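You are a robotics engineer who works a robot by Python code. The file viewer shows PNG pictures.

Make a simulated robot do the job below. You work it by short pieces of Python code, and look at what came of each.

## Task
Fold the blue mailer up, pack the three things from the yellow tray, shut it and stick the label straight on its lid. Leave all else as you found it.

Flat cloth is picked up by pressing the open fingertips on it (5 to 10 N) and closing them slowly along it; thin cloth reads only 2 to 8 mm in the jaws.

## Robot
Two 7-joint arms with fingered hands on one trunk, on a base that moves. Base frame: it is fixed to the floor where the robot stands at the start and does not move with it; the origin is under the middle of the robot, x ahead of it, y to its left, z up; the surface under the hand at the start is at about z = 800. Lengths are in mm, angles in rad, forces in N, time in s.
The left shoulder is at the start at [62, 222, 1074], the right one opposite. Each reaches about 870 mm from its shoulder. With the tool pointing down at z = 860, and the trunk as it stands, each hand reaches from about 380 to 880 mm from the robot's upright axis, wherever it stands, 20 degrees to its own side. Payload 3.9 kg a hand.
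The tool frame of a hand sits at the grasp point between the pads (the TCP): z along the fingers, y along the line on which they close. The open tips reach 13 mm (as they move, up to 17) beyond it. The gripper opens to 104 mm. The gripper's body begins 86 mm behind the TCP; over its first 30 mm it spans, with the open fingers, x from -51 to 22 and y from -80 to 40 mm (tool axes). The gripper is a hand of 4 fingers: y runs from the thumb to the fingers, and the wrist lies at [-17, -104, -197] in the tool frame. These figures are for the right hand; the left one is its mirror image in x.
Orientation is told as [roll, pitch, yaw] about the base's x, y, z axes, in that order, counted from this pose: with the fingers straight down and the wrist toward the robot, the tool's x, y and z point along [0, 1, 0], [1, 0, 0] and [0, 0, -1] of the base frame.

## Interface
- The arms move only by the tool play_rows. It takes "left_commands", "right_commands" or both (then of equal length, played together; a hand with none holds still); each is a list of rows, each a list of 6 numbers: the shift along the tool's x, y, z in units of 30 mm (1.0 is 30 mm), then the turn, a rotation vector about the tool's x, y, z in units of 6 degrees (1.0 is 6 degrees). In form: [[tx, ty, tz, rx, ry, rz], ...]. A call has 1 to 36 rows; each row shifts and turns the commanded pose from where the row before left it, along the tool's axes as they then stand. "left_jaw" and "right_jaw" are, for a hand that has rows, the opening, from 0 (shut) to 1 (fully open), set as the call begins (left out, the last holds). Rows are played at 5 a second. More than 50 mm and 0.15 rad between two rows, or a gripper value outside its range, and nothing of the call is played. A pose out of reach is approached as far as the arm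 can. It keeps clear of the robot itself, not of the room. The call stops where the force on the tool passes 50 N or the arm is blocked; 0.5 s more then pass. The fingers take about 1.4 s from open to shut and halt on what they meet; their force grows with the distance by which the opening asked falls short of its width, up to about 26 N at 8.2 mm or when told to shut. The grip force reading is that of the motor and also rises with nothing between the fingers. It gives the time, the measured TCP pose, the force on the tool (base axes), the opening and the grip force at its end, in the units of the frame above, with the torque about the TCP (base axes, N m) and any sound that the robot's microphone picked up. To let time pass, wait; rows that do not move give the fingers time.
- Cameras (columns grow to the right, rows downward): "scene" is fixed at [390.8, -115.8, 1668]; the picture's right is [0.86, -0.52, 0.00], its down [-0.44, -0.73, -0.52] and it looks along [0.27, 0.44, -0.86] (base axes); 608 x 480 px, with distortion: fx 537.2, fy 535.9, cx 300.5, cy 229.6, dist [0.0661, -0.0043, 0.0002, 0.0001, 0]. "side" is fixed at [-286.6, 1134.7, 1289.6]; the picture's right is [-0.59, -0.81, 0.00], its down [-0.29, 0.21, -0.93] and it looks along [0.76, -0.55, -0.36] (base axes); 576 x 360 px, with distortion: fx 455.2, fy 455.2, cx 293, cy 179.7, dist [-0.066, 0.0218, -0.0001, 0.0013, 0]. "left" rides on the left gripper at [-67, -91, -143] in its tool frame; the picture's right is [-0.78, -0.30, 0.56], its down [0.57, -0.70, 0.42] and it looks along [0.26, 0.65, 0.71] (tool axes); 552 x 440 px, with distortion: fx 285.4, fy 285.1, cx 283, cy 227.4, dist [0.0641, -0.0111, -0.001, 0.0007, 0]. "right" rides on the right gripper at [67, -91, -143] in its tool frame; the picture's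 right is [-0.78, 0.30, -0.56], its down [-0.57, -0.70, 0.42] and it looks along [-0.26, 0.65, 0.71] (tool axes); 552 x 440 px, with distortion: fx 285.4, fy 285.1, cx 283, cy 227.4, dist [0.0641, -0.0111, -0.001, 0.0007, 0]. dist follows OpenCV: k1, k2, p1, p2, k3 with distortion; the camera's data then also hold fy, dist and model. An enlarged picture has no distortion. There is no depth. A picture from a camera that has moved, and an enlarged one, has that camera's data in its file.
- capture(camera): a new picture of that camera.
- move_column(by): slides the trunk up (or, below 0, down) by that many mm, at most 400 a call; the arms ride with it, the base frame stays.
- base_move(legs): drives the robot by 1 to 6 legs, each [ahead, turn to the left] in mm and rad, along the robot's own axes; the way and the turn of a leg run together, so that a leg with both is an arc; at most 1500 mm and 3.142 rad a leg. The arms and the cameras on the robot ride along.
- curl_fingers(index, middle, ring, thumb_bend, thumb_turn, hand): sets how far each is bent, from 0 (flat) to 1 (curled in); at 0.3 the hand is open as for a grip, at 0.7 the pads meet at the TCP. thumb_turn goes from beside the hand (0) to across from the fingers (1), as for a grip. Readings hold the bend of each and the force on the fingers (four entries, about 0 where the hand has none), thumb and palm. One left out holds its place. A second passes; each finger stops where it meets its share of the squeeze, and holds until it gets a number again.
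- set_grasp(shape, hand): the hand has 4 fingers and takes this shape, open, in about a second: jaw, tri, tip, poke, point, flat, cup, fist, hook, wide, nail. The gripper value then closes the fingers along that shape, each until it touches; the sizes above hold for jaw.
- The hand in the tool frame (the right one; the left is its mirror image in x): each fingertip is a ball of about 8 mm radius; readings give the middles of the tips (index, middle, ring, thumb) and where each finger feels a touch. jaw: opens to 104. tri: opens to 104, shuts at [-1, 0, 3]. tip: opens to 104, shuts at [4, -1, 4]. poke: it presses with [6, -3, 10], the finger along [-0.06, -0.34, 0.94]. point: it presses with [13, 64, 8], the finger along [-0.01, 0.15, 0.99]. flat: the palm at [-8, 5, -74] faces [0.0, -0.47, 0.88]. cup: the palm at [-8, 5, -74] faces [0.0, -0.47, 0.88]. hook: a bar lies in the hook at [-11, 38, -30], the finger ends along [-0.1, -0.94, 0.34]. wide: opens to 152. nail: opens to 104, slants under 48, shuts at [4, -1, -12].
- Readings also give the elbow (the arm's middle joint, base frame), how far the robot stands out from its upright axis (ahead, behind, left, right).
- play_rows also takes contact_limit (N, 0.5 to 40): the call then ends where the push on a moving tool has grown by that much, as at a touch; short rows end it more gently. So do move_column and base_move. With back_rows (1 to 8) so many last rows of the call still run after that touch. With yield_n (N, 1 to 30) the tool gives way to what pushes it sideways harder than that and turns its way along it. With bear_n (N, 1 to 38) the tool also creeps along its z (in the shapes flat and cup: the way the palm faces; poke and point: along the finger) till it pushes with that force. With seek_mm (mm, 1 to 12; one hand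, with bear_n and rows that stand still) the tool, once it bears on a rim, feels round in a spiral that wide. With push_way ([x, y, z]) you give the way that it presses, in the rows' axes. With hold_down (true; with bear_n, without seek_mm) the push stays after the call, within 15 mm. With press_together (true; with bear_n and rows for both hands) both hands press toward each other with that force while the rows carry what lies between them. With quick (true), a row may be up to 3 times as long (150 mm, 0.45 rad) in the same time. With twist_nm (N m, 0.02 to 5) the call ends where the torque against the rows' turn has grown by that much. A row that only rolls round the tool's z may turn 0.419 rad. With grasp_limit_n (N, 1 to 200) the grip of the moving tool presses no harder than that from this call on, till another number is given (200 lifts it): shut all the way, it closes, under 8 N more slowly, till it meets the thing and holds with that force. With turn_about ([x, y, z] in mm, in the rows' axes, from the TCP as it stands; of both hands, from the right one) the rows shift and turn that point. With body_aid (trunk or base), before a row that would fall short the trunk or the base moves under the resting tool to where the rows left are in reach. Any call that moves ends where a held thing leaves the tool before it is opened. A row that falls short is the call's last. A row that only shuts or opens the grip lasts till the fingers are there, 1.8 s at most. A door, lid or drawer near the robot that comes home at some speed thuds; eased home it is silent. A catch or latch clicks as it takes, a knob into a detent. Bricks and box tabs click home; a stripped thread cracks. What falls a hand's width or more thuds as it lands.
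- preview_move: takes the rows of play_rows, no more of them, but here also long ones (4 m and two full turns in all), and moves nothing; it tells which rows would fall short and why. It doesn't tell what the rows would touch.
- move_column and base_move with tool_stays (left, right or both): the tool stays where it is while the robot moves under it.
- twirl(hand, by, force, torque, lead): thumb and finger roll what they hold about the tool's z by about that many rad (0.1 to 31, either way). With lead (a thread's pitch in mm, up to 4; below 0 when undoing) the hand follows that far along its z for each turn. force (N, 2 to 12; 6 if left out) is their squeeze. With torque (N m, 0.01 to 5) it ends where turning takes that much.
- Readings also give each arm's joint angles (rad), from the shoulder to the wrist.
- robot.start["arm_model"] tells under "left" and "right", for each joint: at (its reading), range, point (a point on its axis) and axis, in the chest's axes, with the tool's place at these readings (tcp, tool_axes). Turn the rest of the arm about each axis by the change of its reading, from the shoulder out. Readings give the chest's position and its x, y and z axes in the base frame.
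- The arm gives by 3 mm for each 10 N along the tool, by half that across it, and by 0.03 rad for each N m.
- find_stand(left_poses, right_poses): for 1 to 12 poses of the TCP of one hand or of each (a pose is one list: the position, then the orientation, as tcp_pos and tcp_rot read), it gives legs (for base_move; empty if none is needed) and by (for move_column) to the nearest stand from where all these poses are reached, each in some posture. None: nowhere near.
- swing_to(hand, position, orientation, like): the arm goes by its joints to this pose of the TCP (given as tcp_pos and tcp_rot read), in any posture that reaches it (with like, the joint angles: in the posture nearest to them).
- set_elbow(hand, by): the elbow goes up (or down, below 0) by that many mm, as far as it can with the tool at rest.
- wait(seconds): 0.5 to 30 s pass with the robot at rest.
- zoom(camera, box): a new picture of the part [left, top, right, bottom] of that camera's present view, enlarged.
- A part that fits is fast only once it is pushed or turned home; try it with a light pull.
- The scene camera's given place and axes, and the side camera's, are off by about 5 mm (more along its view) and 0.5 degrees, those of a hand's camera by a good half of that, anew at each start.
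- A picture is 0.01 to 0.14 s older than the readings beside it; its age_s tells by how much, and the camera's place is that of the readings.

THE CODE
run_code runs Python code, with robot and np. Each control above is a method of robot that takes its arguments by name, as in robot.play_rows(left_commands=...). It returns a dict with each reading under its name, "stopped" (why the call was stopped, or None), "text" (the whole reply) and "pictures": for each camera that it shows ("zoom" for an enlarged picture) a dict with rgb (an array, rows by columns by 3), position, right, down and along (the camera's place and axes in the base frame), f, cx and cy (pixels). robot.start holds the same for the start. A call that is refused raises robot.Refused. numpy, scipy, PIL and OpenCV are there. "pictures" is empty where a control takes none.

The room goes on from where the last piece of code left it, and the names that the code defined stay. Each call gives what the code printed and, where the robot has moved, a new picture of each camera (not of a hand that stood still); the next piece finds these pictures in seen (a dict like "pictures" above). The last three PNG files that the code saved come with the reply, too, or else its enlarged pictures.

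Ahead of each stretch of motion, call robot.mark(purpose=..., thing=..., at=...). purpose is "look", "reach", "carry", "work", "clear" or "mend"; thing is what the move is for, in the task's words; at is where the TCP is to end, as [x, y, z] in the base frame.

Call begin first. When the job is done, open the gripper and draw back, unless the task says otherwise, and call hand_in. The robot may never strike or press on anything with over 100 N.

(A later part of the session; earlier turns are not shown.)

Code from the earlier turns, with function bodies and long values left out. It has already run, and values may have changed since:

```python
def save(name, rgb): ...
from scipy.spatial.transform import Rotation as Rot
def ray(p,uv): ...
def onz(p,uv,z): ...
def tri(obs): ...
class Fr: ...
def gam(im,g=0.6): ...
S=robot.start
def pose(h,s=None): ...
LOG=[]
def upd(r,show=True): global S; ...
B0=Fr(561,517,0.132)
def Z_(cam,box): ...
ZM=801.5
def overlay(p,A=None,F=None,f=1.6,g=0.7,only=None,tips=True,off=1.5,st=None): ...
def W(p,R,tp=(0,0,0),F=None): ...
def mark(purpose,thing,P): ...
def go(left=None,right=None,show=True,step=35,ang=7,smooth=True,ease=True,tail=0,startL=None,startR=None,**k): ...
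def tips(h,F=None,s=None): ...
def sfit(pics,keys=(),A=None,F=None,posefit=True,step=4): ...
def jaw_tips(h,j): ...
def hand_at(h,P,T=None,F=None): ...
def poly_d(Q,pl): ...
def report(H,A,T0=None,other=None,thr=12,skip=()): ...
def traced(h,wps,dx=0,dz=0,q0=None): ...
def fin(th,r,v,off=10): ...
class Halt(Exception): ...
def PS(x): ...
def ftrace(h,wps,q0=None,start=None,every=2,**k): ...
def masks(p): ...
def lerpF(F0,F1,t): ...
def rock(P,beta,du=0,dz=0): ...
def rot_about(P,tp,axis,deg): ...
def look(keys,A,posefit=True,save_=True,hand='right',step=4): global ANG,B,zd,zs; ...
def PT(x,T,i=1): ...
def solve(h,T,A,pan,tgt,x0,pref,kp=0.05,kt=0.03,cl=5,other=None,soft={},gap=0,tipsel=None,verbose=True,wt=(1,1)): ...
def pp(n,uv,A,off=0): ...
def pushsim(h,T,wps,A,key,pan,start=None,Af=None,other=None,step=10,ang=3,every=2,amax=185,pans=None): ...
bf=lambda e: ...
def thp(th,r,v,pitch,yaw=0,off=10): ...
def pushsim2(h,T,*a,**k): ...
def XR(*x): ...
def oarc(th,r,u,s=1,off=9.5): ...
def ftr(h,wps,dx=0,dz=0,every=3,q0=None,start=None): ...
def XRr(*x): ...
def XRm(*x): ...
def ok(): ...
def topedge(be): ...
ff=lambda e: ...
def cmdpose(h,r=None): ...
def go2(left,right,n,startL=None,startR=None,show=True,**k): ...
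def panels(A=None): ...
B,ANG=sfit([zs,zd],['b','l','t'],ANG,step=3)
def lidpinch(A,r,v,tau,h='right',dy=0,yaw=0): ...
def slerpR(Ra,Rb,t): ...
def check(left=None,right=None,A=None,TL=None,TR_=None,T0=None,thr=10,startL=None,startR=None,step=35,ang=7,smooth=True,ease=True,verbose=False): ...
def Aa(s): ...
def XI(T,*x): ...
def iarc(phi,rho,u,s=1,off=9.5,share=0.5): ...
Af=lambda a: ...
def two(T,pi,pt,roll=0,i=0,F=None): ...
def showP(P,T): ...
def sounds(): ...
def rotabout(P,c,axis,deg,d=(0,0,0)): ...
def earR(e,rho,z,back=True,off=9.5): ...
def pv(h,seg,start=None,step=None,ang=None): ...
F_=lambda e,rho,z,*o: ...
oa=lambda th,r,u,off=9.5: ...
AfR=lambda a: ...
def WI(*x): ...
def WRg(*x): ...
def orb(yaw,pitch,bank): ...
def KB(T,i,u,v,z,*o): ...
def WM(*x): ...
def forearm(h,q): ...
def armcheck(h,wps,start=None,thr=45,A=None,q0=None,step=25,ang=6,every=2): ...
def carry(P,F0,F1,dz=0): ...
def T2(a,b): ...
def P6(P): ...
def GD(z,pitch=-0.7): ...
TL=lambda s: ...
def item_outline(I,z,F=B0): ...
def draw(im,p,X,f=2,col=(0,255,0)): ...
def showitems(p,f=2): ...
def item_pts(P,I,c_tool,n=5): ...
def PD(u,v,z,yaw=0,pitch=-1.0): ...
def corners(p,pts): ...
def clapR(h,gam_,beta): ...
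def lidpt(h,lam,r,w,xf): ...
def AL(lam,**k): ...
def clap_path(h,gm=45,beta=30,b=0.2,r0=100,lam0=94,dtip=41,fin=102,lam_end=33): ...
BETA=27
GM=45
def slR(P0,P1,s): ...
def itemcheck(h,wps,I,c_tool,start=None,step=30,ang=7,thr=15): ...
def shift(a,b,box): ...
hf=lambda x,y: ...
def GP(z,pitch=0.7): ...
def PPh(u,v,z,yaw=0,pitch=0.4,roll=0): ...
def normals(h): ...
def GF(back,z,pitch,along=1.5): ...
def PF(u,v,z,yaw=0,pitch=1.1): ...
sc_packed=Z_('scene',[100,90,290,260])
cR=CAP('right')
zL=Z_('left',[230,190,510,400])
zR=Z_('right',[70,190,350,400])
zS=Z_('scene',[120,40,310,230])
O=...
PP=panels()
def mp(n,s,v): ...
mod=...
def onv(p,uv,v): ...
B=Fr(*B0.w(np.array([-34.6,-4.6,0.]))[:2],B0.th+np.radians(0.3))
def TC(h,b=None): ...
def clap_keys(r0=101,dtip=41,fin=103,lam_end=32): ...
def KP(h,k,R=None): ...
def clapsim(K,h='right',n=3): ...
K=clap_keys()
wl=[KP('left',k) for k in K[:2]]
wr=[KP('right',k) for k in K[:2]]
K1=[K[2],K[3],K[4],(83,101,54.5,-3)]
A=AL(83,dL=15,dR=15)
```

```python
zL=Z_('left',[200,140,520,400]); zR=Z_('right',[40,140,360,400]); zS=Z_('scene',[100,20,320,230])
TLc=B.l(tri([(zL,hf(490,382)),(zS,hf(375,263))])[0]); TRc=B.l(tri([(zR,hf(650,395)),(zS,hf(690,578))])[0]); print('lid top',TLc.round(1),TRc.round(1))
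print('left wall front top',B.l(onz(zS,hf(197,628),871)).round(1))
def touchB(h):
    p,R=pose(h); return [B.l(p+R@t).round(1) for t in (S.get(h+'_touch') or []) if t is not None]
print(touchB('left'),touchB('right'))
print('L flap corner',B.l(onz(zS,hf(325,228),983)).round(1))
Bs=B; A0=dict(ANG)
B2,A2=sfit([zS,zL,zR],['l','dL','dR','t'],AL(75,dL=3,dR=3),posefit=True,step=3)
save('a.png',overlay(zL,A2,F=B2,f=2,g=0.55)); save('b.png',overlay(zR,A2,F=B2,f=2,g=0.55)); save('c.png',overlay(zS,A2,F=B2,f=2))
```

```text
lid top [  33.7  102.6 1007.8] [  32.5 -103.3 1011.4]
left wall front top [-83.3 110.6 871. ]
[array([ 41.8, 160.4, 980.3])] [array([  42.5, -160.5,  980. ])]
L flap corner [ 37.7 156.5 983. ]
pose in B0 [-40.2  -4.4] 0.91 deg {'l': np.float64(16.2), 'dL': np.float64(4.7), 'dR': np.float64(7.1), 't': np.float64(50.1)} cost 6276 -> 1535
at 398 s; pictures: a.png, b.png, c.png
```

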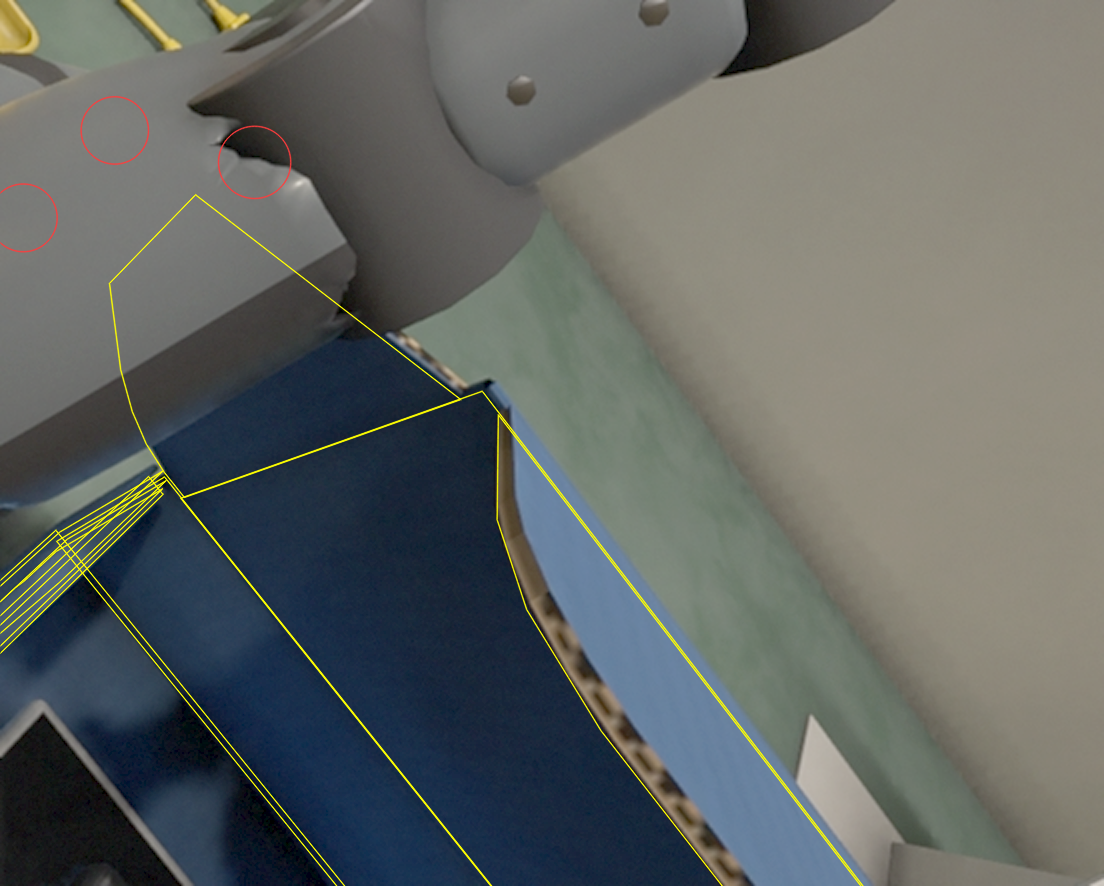

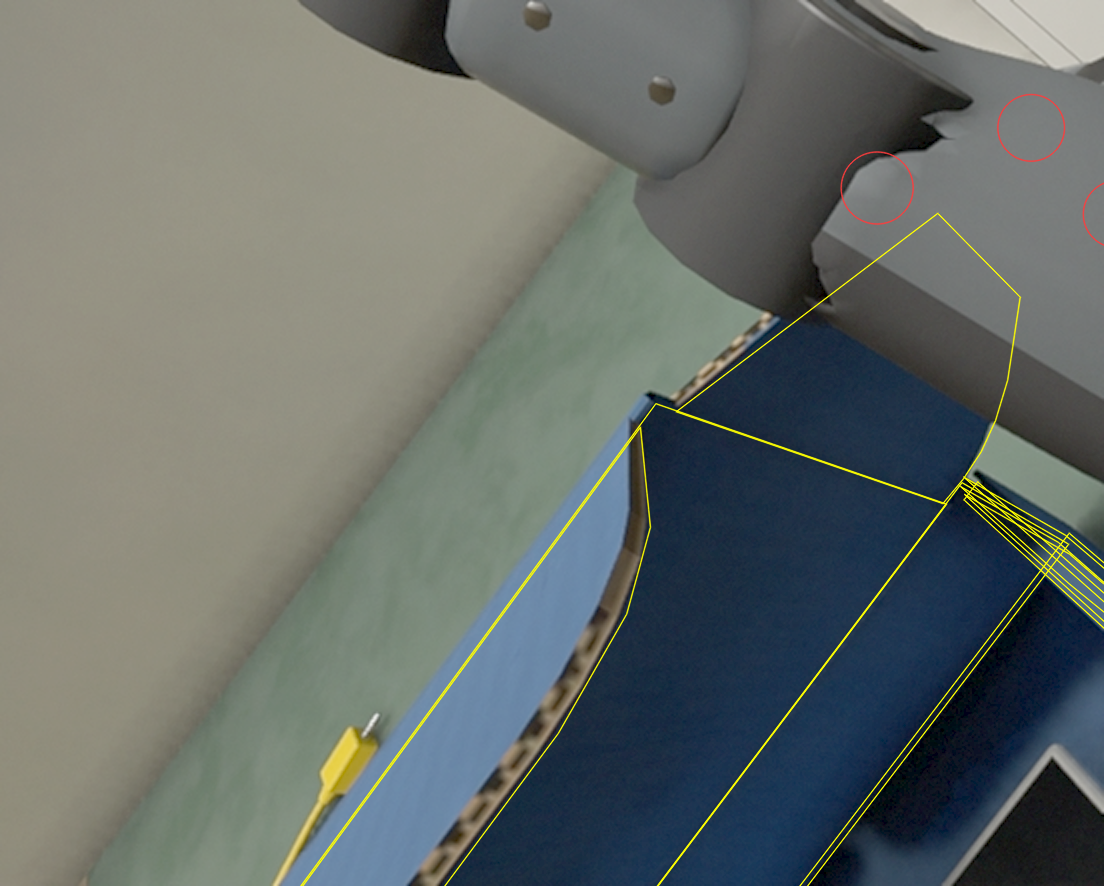

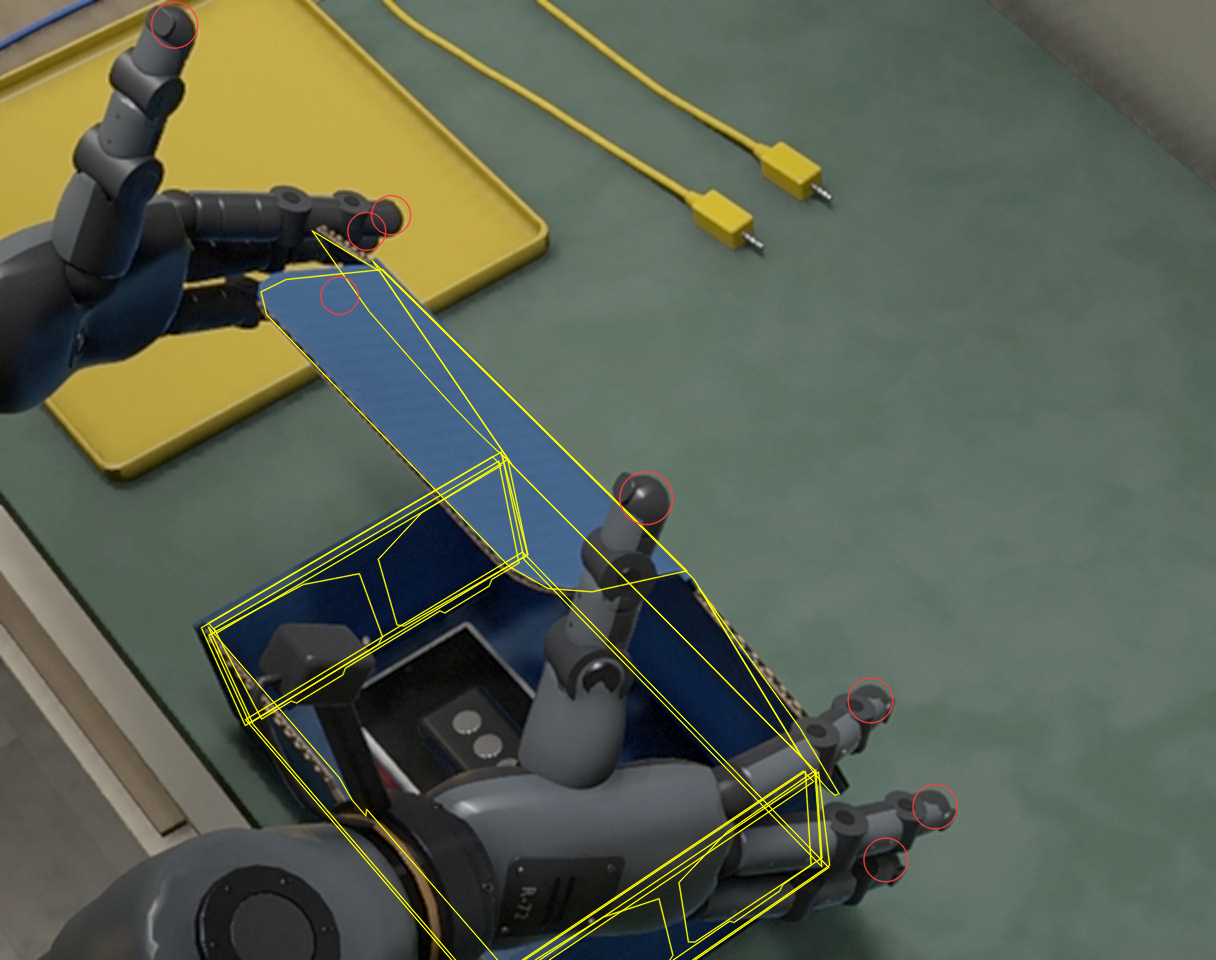

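```python
for r in LOG[-2:]:
    for h in('left','right'): print(h,r[h+'_fingertips'][0],r[h+'_bend'],r[h+'_finger forces'],np.round(np.array(r[h+'_wrist_force'])@B.R,1))
# earlier loaded fingers
n=0
for i,r in enumerate(LOG):
    for h in('left','right'):
        ff=r.get(h+'_finger forces')
        if ff and ff[4]<1 and max(ff[:3])>3 and i%2==0 and n<45:
            n+=1; print(i,h,r.get(h+'_shape'),r[h+'_bend'][:3],ff[:3],[np.round(t).tolist() for t in r[h+'_fingertips'][:2]],'prev',LOG[i-1].get(h+'_bend',[0]*3)[:3])
```

```text
left [-14.0, 72.2, -4.1] [0.21, 0.0, 0.0, 0.36, 0.0] [0.0, 0.1, 0.1, 0.1, 0.0, 0.1] [ 0.3 -0.4  0. ]
right [14.2, 73.2, -3.8] [0.2, 0.0, 0.0, 0.35, 0.0] [0.0, 0.1, 0.1, 0.1, 0.0, 0.0] [ 0.5 -1.1  0.9]
left [-14.4, 78.1, -7.6] [0.15, 0.0, 0.0, 0.36, 0.0] [1.6, 0.1, 0.0, 0.0, 0.0, 0.0] [ 0.8  2.5 -0.6]
right [13.6, 72.0, -5.1] [0.2, 0.0, 0.0, 0.35, 0.0] [1.0, 0.1, 0.1, 0.0, 0.1, 0.1] [ 0.  -1.2 -0.6]
16 left flat [0.01, 0.0, 0.0] [0.0, 0.0, 4.2] [[-16.0, 93.0, -21.0], [11.0, 106.0, -19.0]] prev [0.01, 0.0, 0.0]
38 right fingers [0.0, 0.0, 0.0] [3.1, 5.6, 3.4] [[17.0, 98.0, -27.0], [-11.0, 110.0, -25.0]] prev [0.0, 0.0, 0.0]
42 right fingers [0.0, 0.0, 0.0] [6.2, 8.0, 5.2] [[17.0, 100.0, -32.0], [-11.0, 112.0, -28.0]] prev [0.0, 0.0, 0.0]
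44 right fingers [0.0, 0.0, 0.0] [6.2, 8.0, 5.2] [[17.0, 100.0, -32.0], [-11.0, 112.0, -28.0]] prev [0.0, 0.0, 0.0]
46 left fingers [0.0, 0.0, 0.0] [0.0, 12.6, 3.2] [[-18.0, 96.0, -24.0], [11.0, 108.0, -21.0]] prev [0.0, 0.0, 0.0]
46 right fingers [0.0, 0.0, 0.0] [5.9, 7.8, 5.3] [[17.0, 100.0, -32.0], [-11.0, 112.0, -28.0]] prev [0.0, 0.0, 0.0]
52 left fingers [0.0, 0.0, 0.0] [0.0, 18.7, 0.0] [[-16.0, 95.0, -24.0], [11.0, 109.0, -23.0]] prev [0.0, 0.0, 0.0]
54 left fingers [0.0, 0.0, 0.0] [1.2, 18.8, 0.1] [[-17.0, 95.0, -24.0], [11.0, 110.0, -26.0]] prev [0.0, 0.0, 0.0]
54 right fingers [0.0, 0.0, 0.0] [0.0, 3.7, 15.1] [[17.0, 96.0, -26.0], [-12.0, 106.0, -18.0]] prev [0.0, 0.01, 0.01]
56 left fingers [0.0, 0.0, 0.0] [0.0, 22.7, 0.0] [[-17.0, 99.0, -27.0], [12.0, 111.0, -27.0]] prev [0.01, 0.0, 0.0]
58 left fingers [0.0, 0.0, 0.0] [0.5, 22.1, 0.1] [[-17.0, 96.0, -25.0], [12.0, 111.0, -27.0]] prev [0.0, 0.0, 0.0]
60 left fingers [0.0, 0.0, 0.0] [0.6, 21.4, 0.0] [[-17.0, 95.0, -24.0], [12.0, 111.0, -27.0]] prev [0.0, 0.0, 0.0]
72 left fingers [0.01, 0.0, 0.0] [0.0, 0.0, 5.4] [[-16.0, 95.0, -23.0], [11.0, 106.0, -19.0]] prev [0.01, 0.0, 0.03]
78 left fingers [0.0, 0.0, 0.0] [0.5, 12.7, 0.1] [[-17.0, 97.0, -26.0], [11.0, 107.0, -20.0]] prev [0.0, 0.0, 0.0]
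80 left fingers [0.02, 0.0, 0.0] [3.2, 12.4, 2.2] [[-17.0, 94.0, -23.0], [12.0, 109.0, -25.0]] prev [0.0, 0.0, 0.01]
82 left fingers [0.0, 0.0, 0.0] [0.7, 13.1, 0.0] [[-17.0, 101.0, -30.0], [11.0, 113.0, -31.0]] prev [0.0, 0.0, 0.0]
84 left fingers [0.0, 0.0, 0.0] [4.2, 11.3, 0.8] [[-17.0, 96.0, -25.0], [10.0, 112.0, -27.0]] prev [0.0, 0.0, 0.0]
90 left jaw [0.52, 0.54, 0.57] [0.2, 4.6, 0.0] [[-9.0, 31.0, 4.0], [11.0, 29.0, 3.0]] prev [0.52, 0.54, 0.57]
102 right jaw [0.53, 0.53, 0.52] [3.4, 3.4, 0.1] [[9.0, 30.0, 4.0], [-11.0, 30.0, 4.0]] prev [0.52, 0.52, 0.52]
at 398 s; pictures: none, as the robot has not moved
```

```python
B=Fr(*B0.w(np.array([-40.2,-4.4,0.]))[:2],B0.th+np.radians(0.6)); ANG.update(AL(75.5,dL=4,dR=5,t=48))
def mv(h,d,base=None,R=None):
    p,R0_=base or pose(h); s=1 if h=='left' else -1
    return p+B.R@np.array([d[0],-s*d[1],d[2]]),(R0_ if R is None else R)
bL,bR=pose('left'),pose('right')
go(left=[mv('left',(-3,4,-0.8))],right=[mv('right',(-3,4,-0.8))],step=2.5,ease=False,tail=3,contact_limit=14)
def st2():
    for h in('left','right'): print(' ',h,S[h+'_fingertips'][0],S[h+'_bend'][:3],'mean F',np.round(np.array(S.get(h+'_mean force',[0,0,0]))@B.R,1),'touch',[t for t in (S.get(h+'_touch') or []) if t],touchB(h),'tip',tips(h)[0])
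st2()
save('a.png',overlay(Z_('left',[200,140,520,400]),f=2,g=0.55)); save('b.png',overlay(Z_('right',[40,140,360,400]),f=2,g=0.55)); save('c.png',overlay(Z_('scene',[100,20,320,230]),f=2))
```

```text
t 399.8 stopped: None
  L box [ 19.6 100.  977.4] rpy [-70.   18.9  48.1] F [ 0.5  5.  -0.2] w 142.9 ff [5.5, 0.0, 0.1, 0.0, 0.0, 0.1]
  R box [  19.9 -101.   977.9] rpy [ 70.1  18.9 -48.8] F [-0.2 -2.3  0.9] w 142.6 ff [3.1, 0.0, 0.0, 0.0, 0.0, 0.1]
  left [-15.4, 82.1, -9.7] [0.12, 0.0, 0.0] mean F [0.2 6.9 0.7] touch [[-13.4, 59.0, -30.3]] [array([ 44.1, 163. , 980. ])] tip [ 72.5 164.6 967.6]
  right [13.6, 79.9, -8.1] [0.14, 0.0, 0.0] mean F [-0.1 -6.8  0. ] touch [[11.1, 56.8, -27.1]] [array([  43.2, -160.5,  978.1])] tip [  70.8 -163.6  966.7]
at 400 s; pictures: scene, right, side, a.png, b.png, c.png
```

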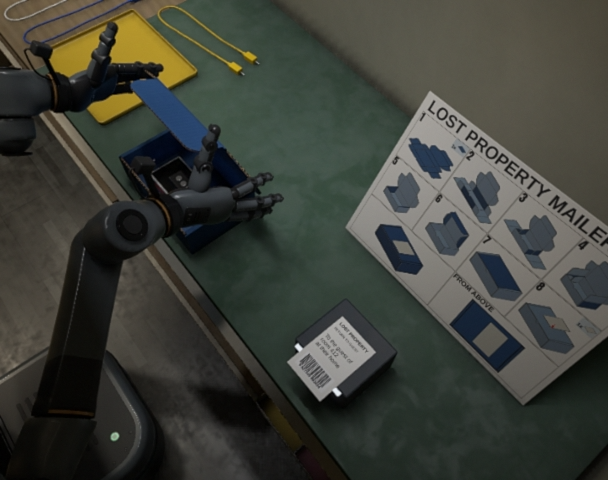

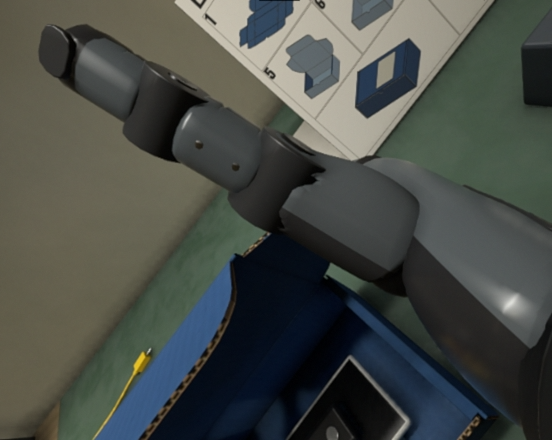

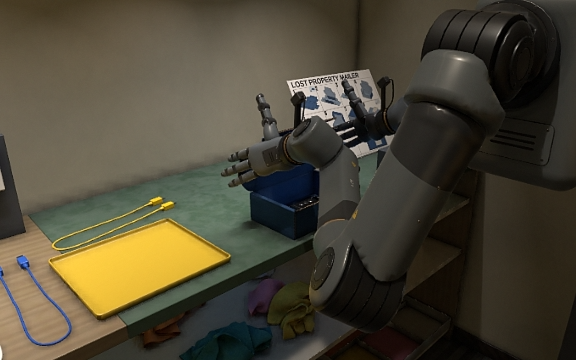

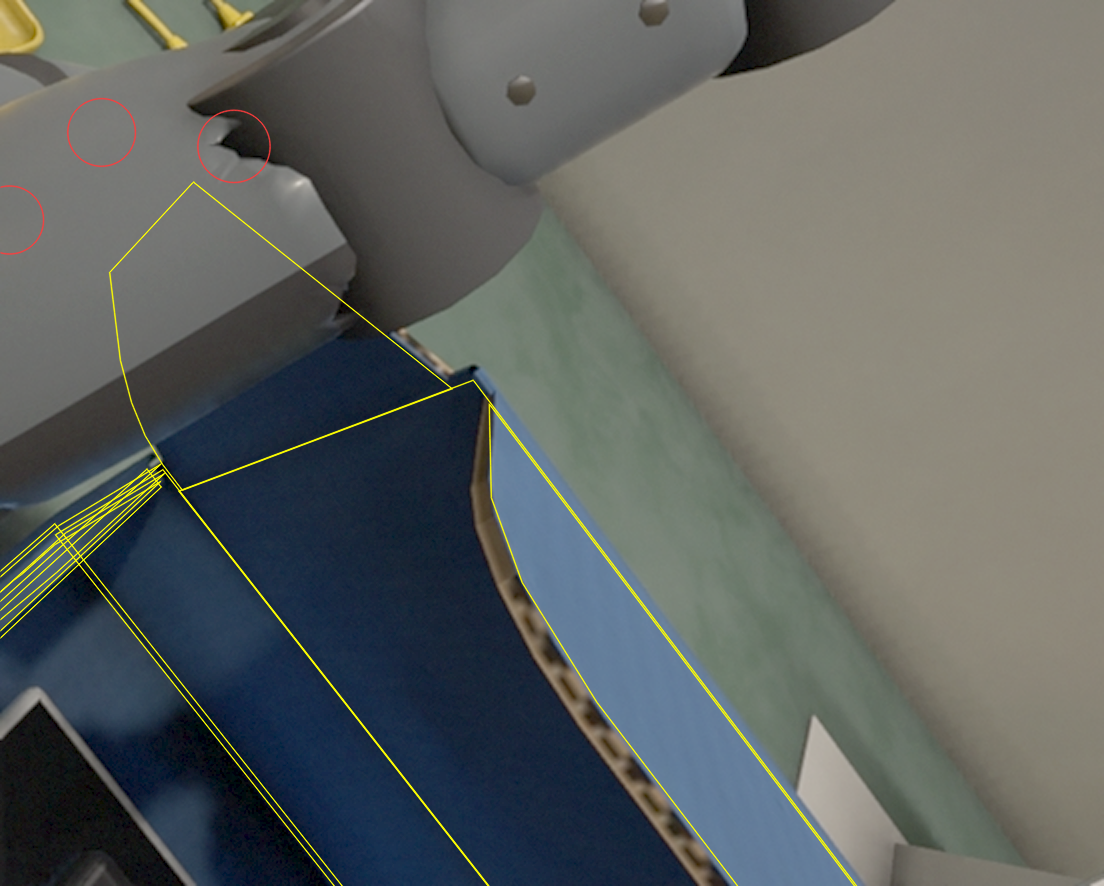

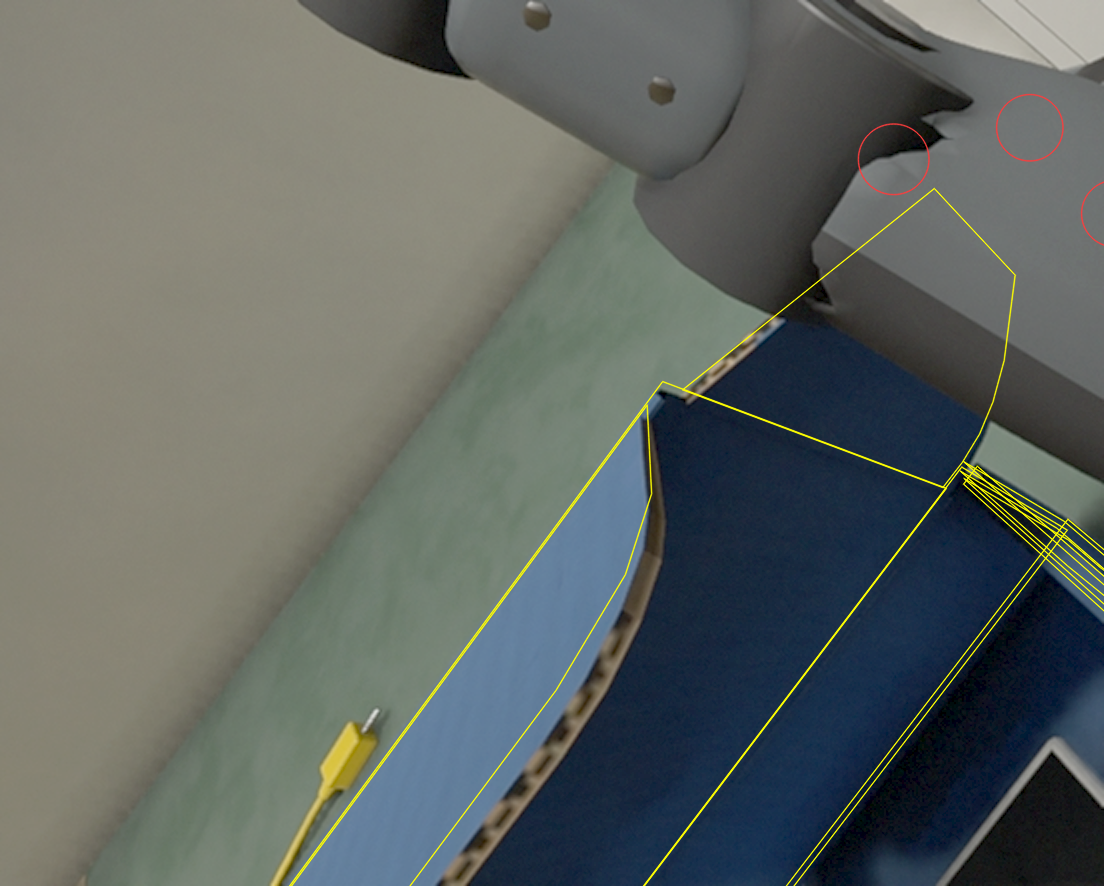

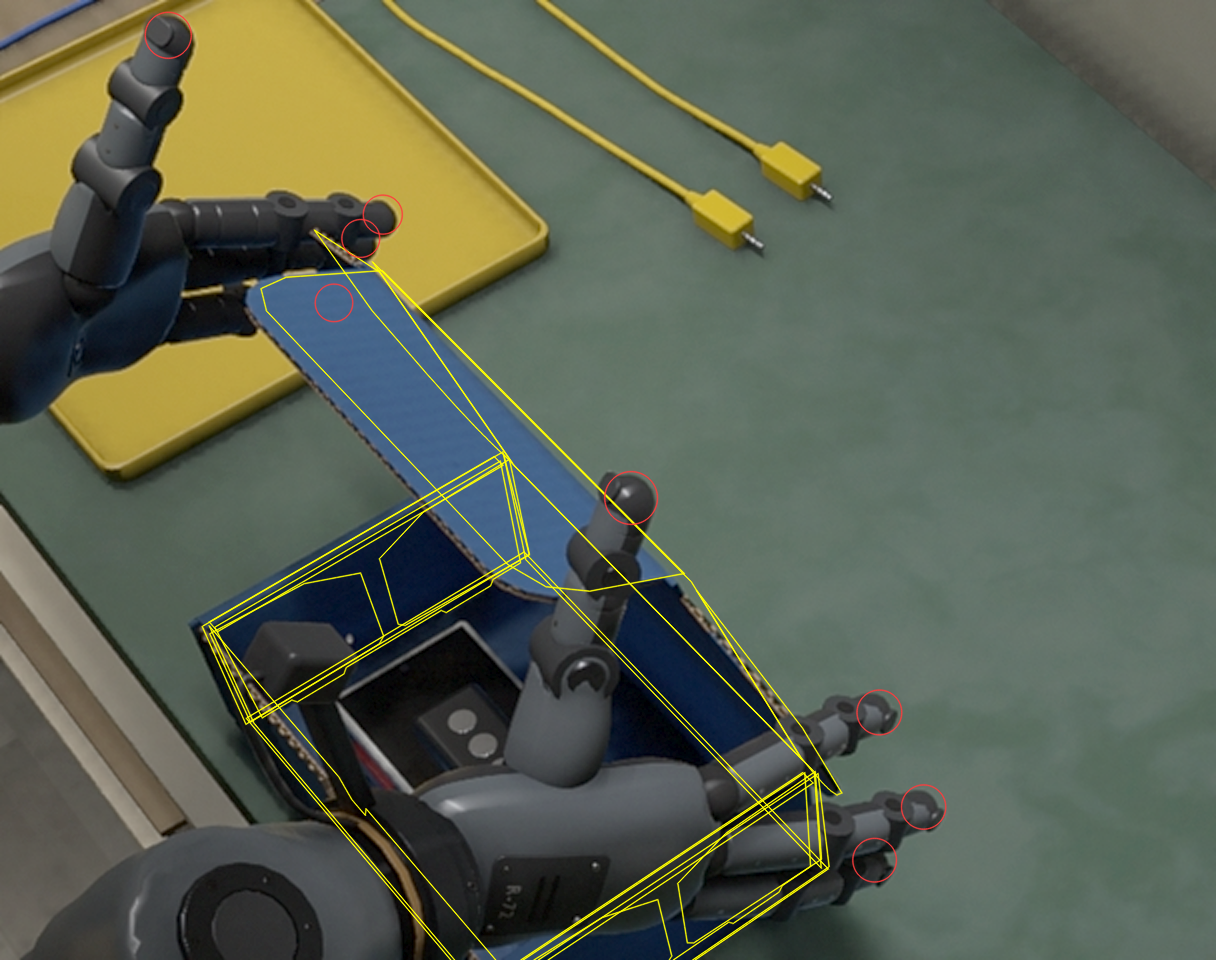

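```python
zL=Z_('left',[260,200,400,310]); zR=Z_('right',[190,200,330,310]); zS1=Z_('scene',[125,45,205,108]); zS2=Z_('scene',[205,125,295,196]); zD=Z_('side',[200,100,330,200])
save('a.png',np.vstack([np.hstack([gam(zL['rgb'],0.5),gam(zR['rgb'],0.5)])])); save('b.png',np.hstack([gam(zS1['rgb'],0.6)[:470],gam(zS2['rgb'],0.6)[:470]])); save('c.png',overlay(zD,f=2,g=0.6))
print(zL['rgb'].shape,zR['rgb'].shape,zS1['rgb'].shape,zS2['rgb'].shape)
```

```text
(443, 552, 3) (443, 552, 3) (480, 608, 3) (480, 608, 3)
at 400 s; pictures: a.png, b.png, c.png
```

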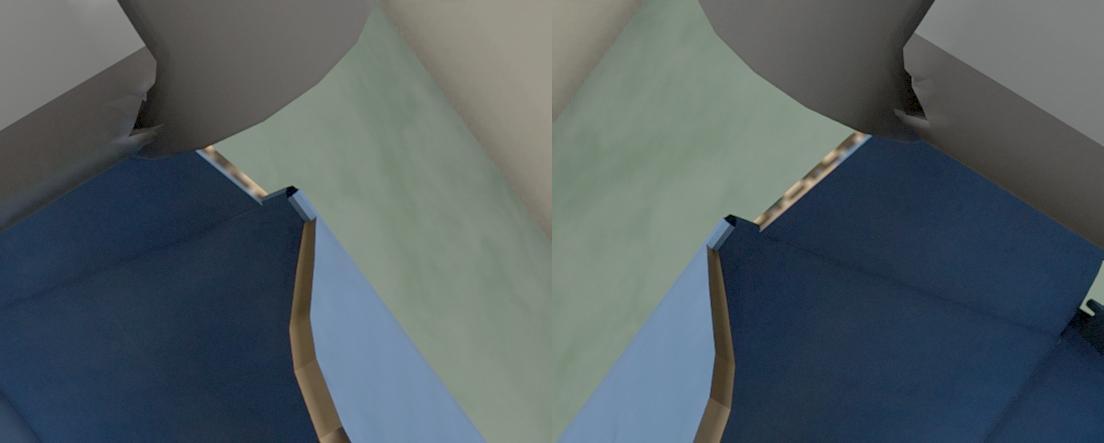

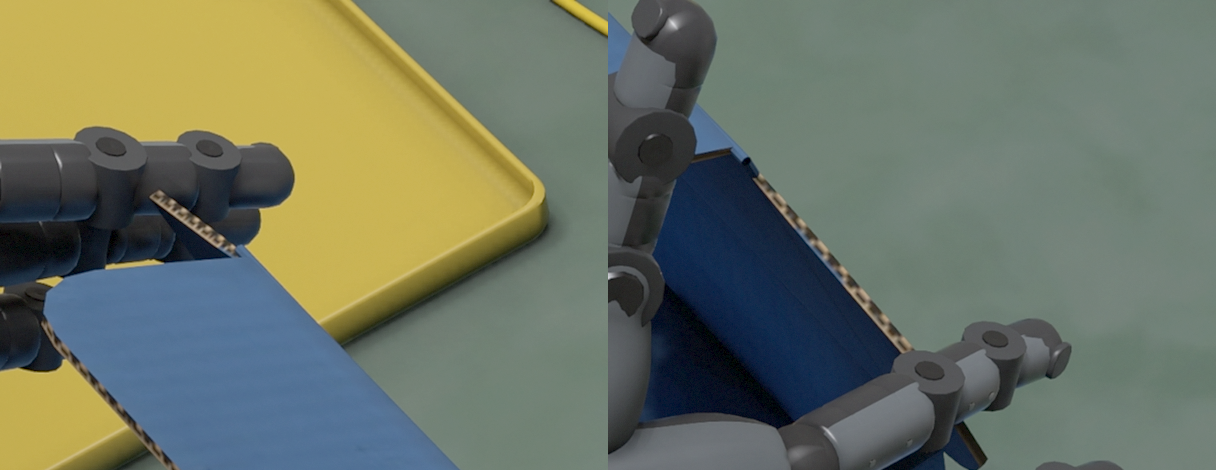

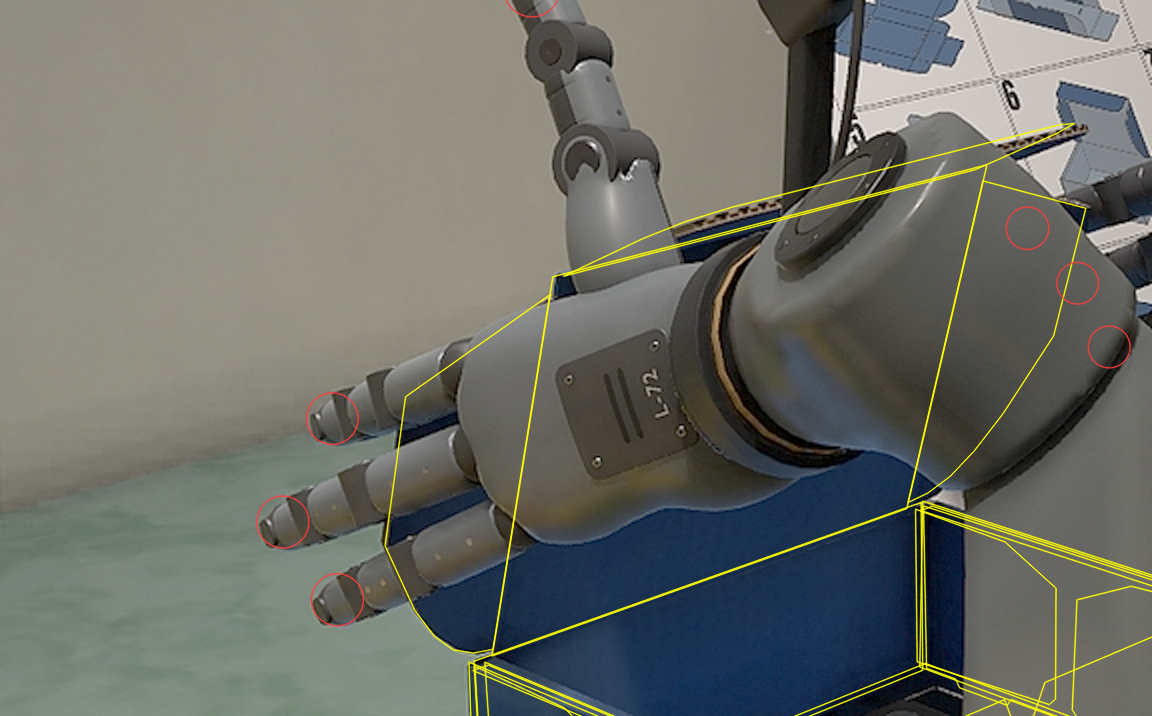

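```python
from scipy.optimize import brentq,minimize_scalar
TLc=B.l(tri([(zL,(292,189)),(zS1,(243,247))])[0]); TRc=B.l(tri([(zR,(731-552,219)),(zS2,(748-608,160))])[0]); print(TLc.round(1),TRc.round(1))
def flapang(p,uv0,uv1,s,lam,root,yaw):
    c,d=ray(p,np.array([uv0,uv1],float)); n=np.cross(d[0],d[1])@B.R; n/=np.linalg.norm(n); a=np.radians(lam)
    Rz=Rot.from_euler('z',yaw,degrees=True).as_matrix(); er=Rz@[-np.cos(a),0,np.sin(a)]; ef=Rz@[-np.sin(a),0,-np.cos(a)]; eo=Rz@[0,s,0]
    f=lambda th:n@(-20.5*er+58.3*(np.cos(th)*eo+np.sin(th)*ef))
    return round(np.degrees(minimize_scalar(lambda t:f(t)**2,bounds=(-0.7,0.7),method='bounded').x),1)
yw=-np.degrees(np.arctan2(TLc[0]-TRc[0],205)); print('lid yaw',yw)
for y in(yw,0):
  for lam in(73,75):
    print(lam,round(y,1),'L scene',flapang(zS1,(155,195),(236,253),1,lam,TLc,y),'L cam',flapang(zL,(200,149),(260,203),1,lam,TLc,y),'R scene',flapang(zS2,(151,179),(299,350),-1,lam,TRc,y),'R cam',flapang(zR,(759-552,232),(871-552,137),-1,lam,TRc,y))
print('unloaded R',flapang(sc_packed,hf(941,237),hf(1066,402),-1,94.4,None,-0.3))
```

```text
[  37.2  103.6 1008.7] [  32.9 -102.1 1009.9]
lid yaw -1.2081426105477062
73 -1.2 L scene 4.3 L cam 1.0 R scene 1.2 R cam 2.7
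75 -1.2 L scene 3.7 L cam 0.3 R scene 0.5 R cam 2.0
73 0 L scene 3.3 L cam 0.1 R scene 2.4 R cam 3.6
75 0 L scene 2.6 L cam -0.6 R scene 1.7 R cam 3.0
unloaded R -1.1
at 400 s; pictures: none, as the robot has not moved
```

```python
cL_,cR_=cmdpose('left'),cmdpose('right')
def rows_d(h,ds):
    "rows from box-frame steps (u, inward, z) with the attitude kept"
    R=pose(h)[1]; s=1 if h=='left' else -1
    return [[float(x) for x in np.r_[R.T@(B.R@np.array([d[0],-s*d[1],d[2]]))/30,0,0,0]] for d in ds]
ds=[(-3,0.7,-0.8)]*3+[(0,0,0)]*3
upd(robot.play_rows(left_commands=rows_d('left',ds),right_commands=rows_d('right',ds))); st2()
zL=Z_('left',[200,140,520,400]); zR=Z_('right',[40,140,360,400]); zS=Z_('scene',[100,20,320,230])
save('a.png',overlay(zL,f=2,g=0.55)); save('b.png',overlay(zR,f=2,g=0.55)); save('c.png',overlay(zS,f=2))
```

```text
t 401.5 stopped: None
  L box [ 11.   96.4 975.1] rpy [-70.1  19.   47.8] F [0.  2.8 0. ] w 142.0 ff [2.1, 0.0, 0.0, 0.0, 0.0, 0.0]
  R box [ 10.3 -98.4 974.6] rpy [ 70.   18.9 -48.7] F [-0.6 -0.6  0.7] w 144.7 ff [0.4, 0.0, 0.0, 0.0, 0.0, 0.0]
  left [-14.2, 79.7, -9.0] [0.14, 0.0, 0.0] mean F [ 0.1  3.7 -0. ] touch [[-11.9, 56.4, -28.4]] [array([ 34.6, 156.2, 976.5])] tip [ 62.5 158.6 964.7]
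  right [16.4, 87.5, -16.8] [0.07, 0.0, 0.0] mean F [ 0.1 -2.5  0.9] touch [[13.9, 63.1, -32.4]] [array([  35.6, -166.1,  977. ])] tip [  61.9 -172.5  966.3]
at 401 s; pictures: scene, right, left, side, a.png, b.png, c.png
```

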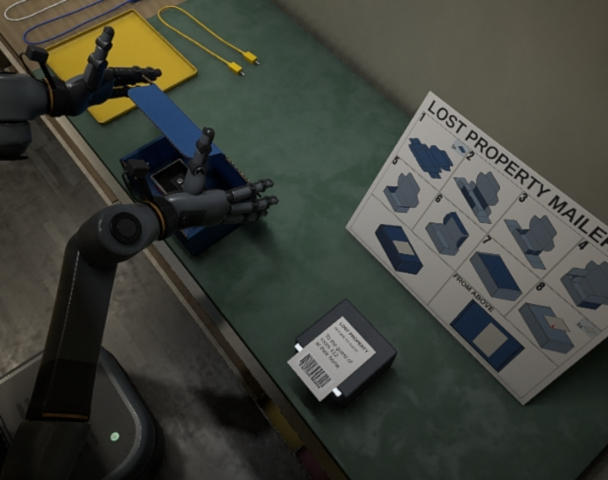

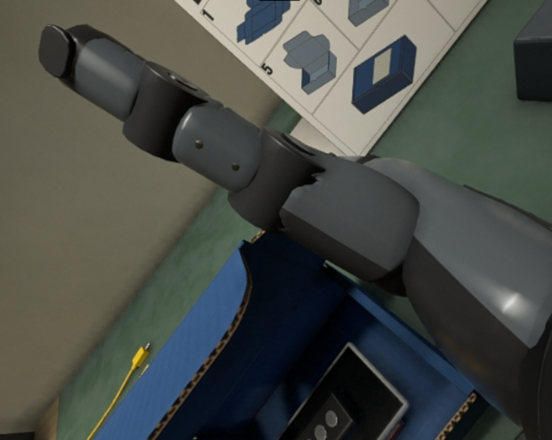

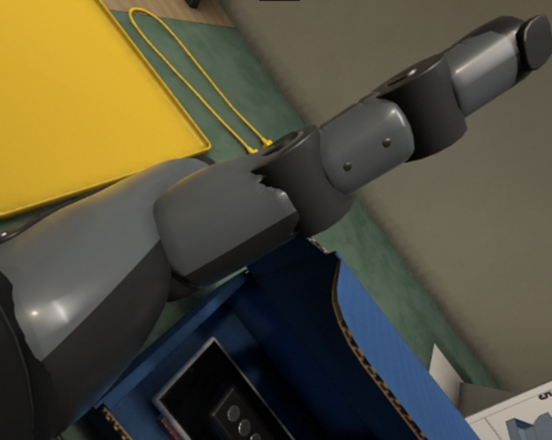

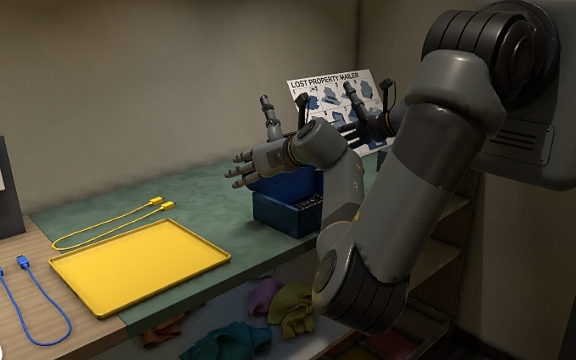

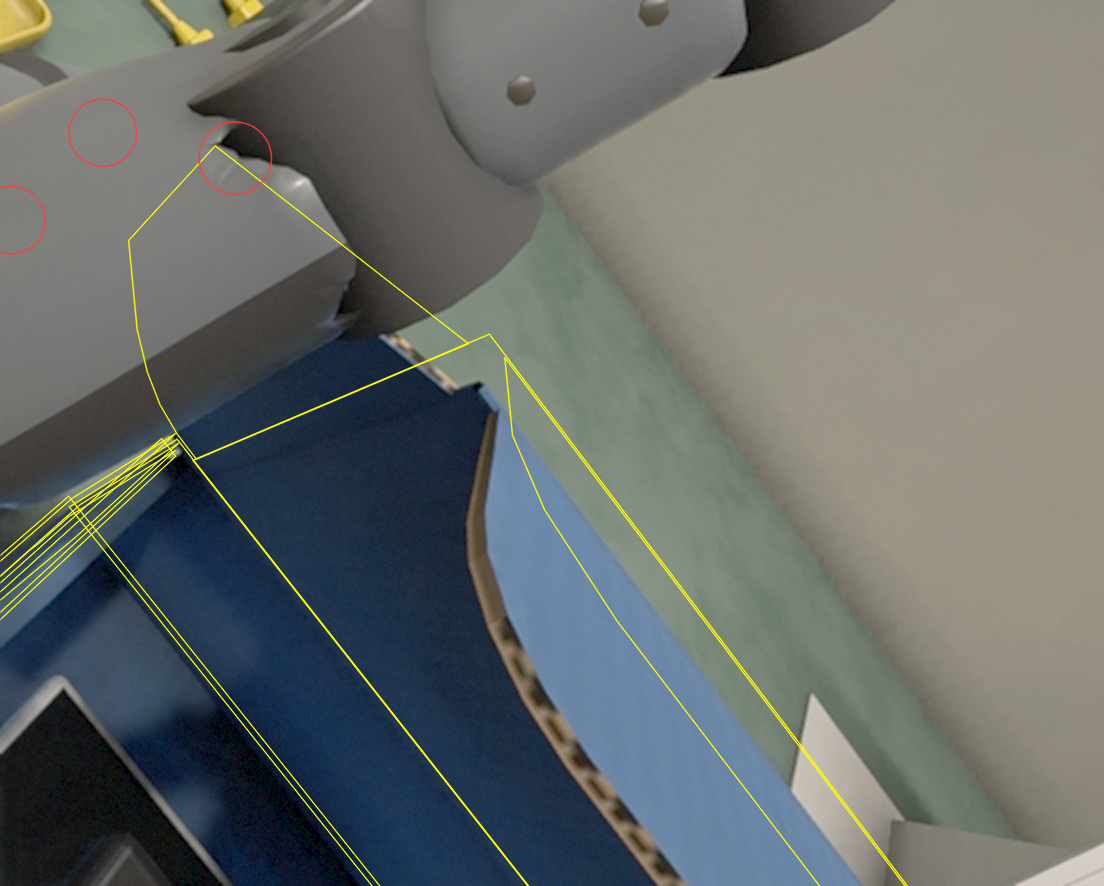

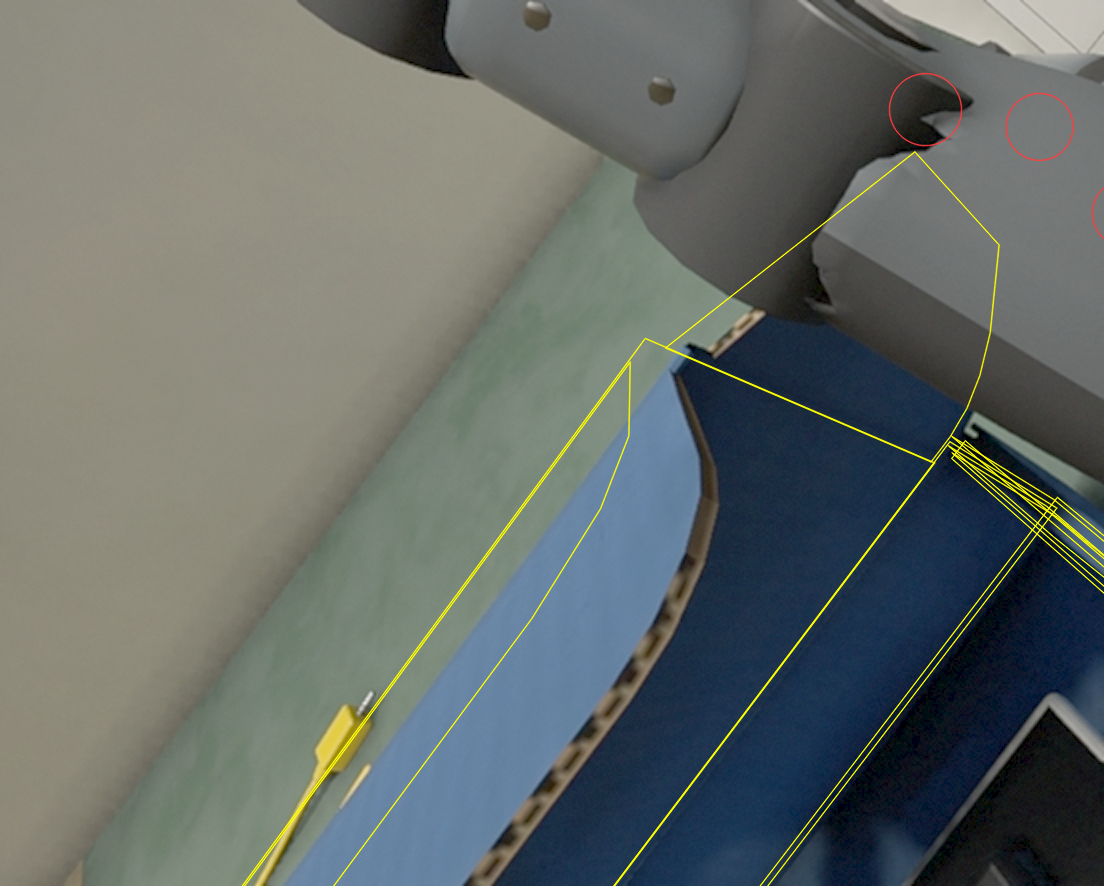

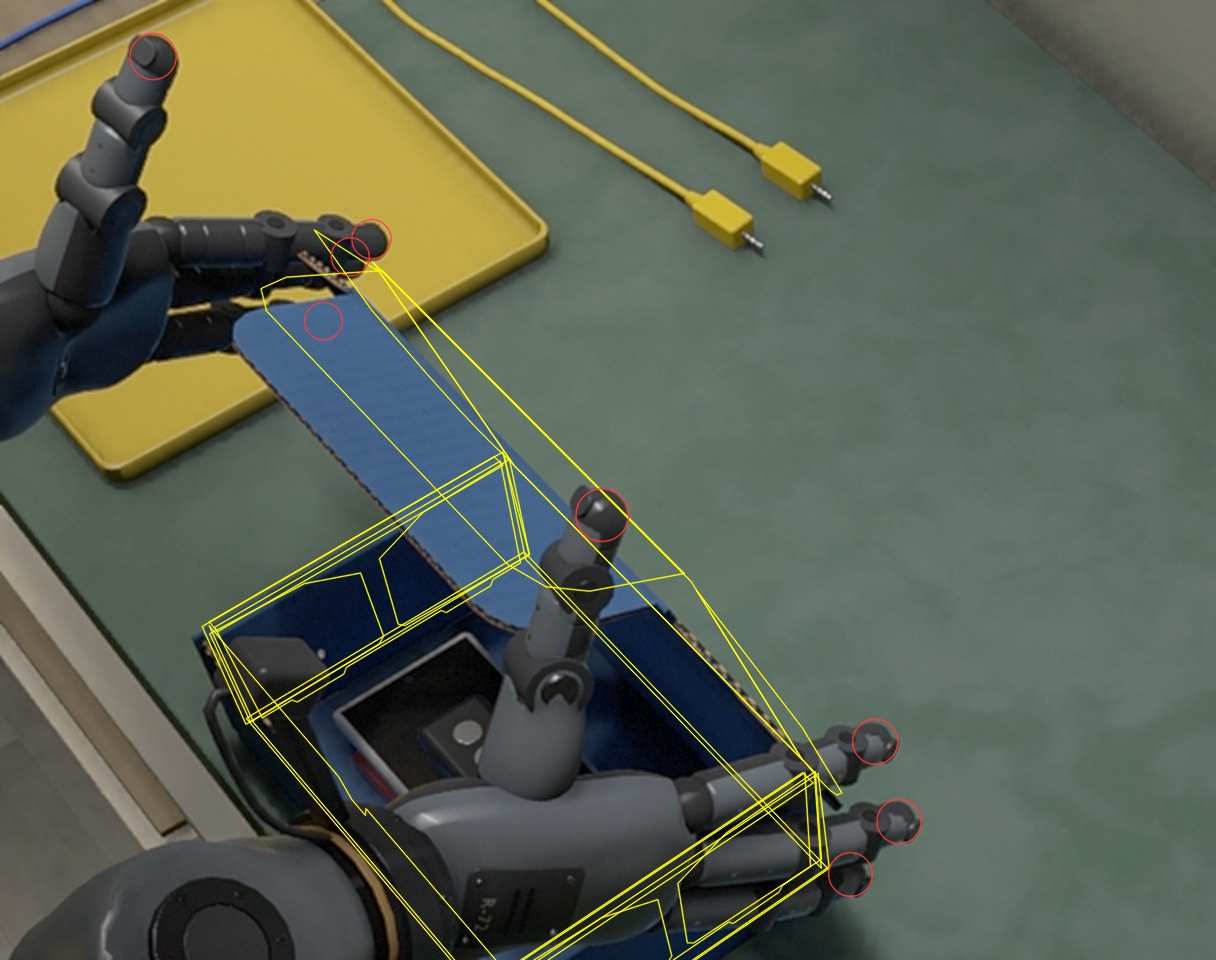

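```python
tipsamples=[(h,r[h+'_fingertips'],r[h+'_grip_width']) for r in LOG for h in('left','right') if r.get(h+'_shape') in('tip','nail','poke')]
print(tipsamples[:3],len(tipsamples))
def TT(h,j=0.03):
    T=np.array([[7.5+5*j,8+51.5*j,4],[-11,-5,-52],[-30,-7.5,-53.7],[1,-8.5-51.7*j,2.5]])
    if h=='left': T[:,0]*=-1
    return T
def FP(h,lam,th,gm,beta,r=108,d=42,out=0):
    t=np.radians(th); T=TT(h)
    return W(lidpt(h,lam,r,(d+out)*np.cos(t),(d+out)*np.sin(t)),clapR(h,gm,beta),(T[0]+T[3])/2)
KF=[(86,0,68,30),(85,25,58,30),(84,50,46,29),(82,75,35,27),(78,99,28,25),(66,99,28,22),(54,99,28,19),(46,97,28,17),(42,91,28,16)]
for k in KF:
    A=AL(k[0],dL=k[1],dR=k[1]); Hl=hand_at('left',FP('left',*k),TT('left')); Hr=hand_at('right',FP('right',*k),TT('right'))
    print(k,B.l(FP('right',*k)[0]).round(),report(Hr,A,other=Hl,thr=20))
for h in('left','right'):
    ftr(h,[FP(h,*KF[0],out=55)]+[FP(h,*k) for k in KF],every=2)
```

```text
[] 0
(86, 0, 68, 30) [  65. -147.  974.] dR[thT -0 idxT 0 idx3 2 th3 3]
(85, 25, 58, 30) [  45. -143.  973.] dR[thT 0 idxT 1 th3 2 idx3 4]
(84, 50, 46, 29) [  28. -132.  971.] dR[thT 0 idxT 1 th3 1 th2 4]
(82, 75, 35, 27) [  16. -115.  968.] dR[th3 -1 thT -1 idxT -0 th2 1]
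(78, 99, 28, 25) [  8. -97. 964.] dR[th3 -5 thT -3 idxT -2 th2 -2]
(66, 99, 28, 22) [-10. -97. 948.] dR[th3 -4 thT -3 idxT -2 th2 -1]
(54, 99, 28, 19) [-25. -97. 929.] dR[th3 -4 thT -3 idxT -2 th2 1]
(46, 97, 28, 17) [-33. -99. 915.] f[ring2 16 ring3 19] t[th1 15 th2 19] efR[ring2 19] dR[th3 -3 thT -2 idxT -2 th2 2] oR[ring2 15 ring3 19 ring1 19] rR[ring2 15 ring1 19 ring3 19] iR[ring2 17]
(42, 91, 28, 16) [ -37. -103.  907.] f[ring2 10 ring3 13] t[th1 14 th2 17] efR[ring2 12 ring3 16] dR[th3 -2 thT -2 idxT -1 th2 3] oR[ring2 9 ring3 12 ring1 18] rR[ring2 9 ring3 14 ring1 18] iR[ring2 12 ring3 16]
dx 0 dz 0 maxerr 0 max joint step 0.30
  q4  2.1  2.1  2.0  2.0  2.1  2.1  2.1  2.0  1.8
  q5 -0.1  0.3  0.9  0.8  0.3 -0.1 -0.5 -0.9 -1.3
  q6 -0.9 -0.7 -0.5 -0.6 -0.7 -0.9 -1.0 -0.9 -0.7
  q7  2.2  2.1  1.8  1.9  2.0  2.1  2.2  2.5  2.9
dx 0 dz 0 maxerr 0 max joint step 0.33
  q4  2.1  2.0  1.9  1.9  2.0  2.1  2.1  2.0  1.8
  q5 -0.1  0.4  1.0  0.9  0.4 -0.0 -0.5 -0.9 -1.2
  q6 -0.8 -0.7 -0.5 -0.5 -0.7 -0.9 -0.9 -0.9 -0.6
  q7  2.2  2.0  1.8  1.8  2.0  2.1  2.2  2.4  2.9
at 401 s; pictures: none, as the robot has not moved
```

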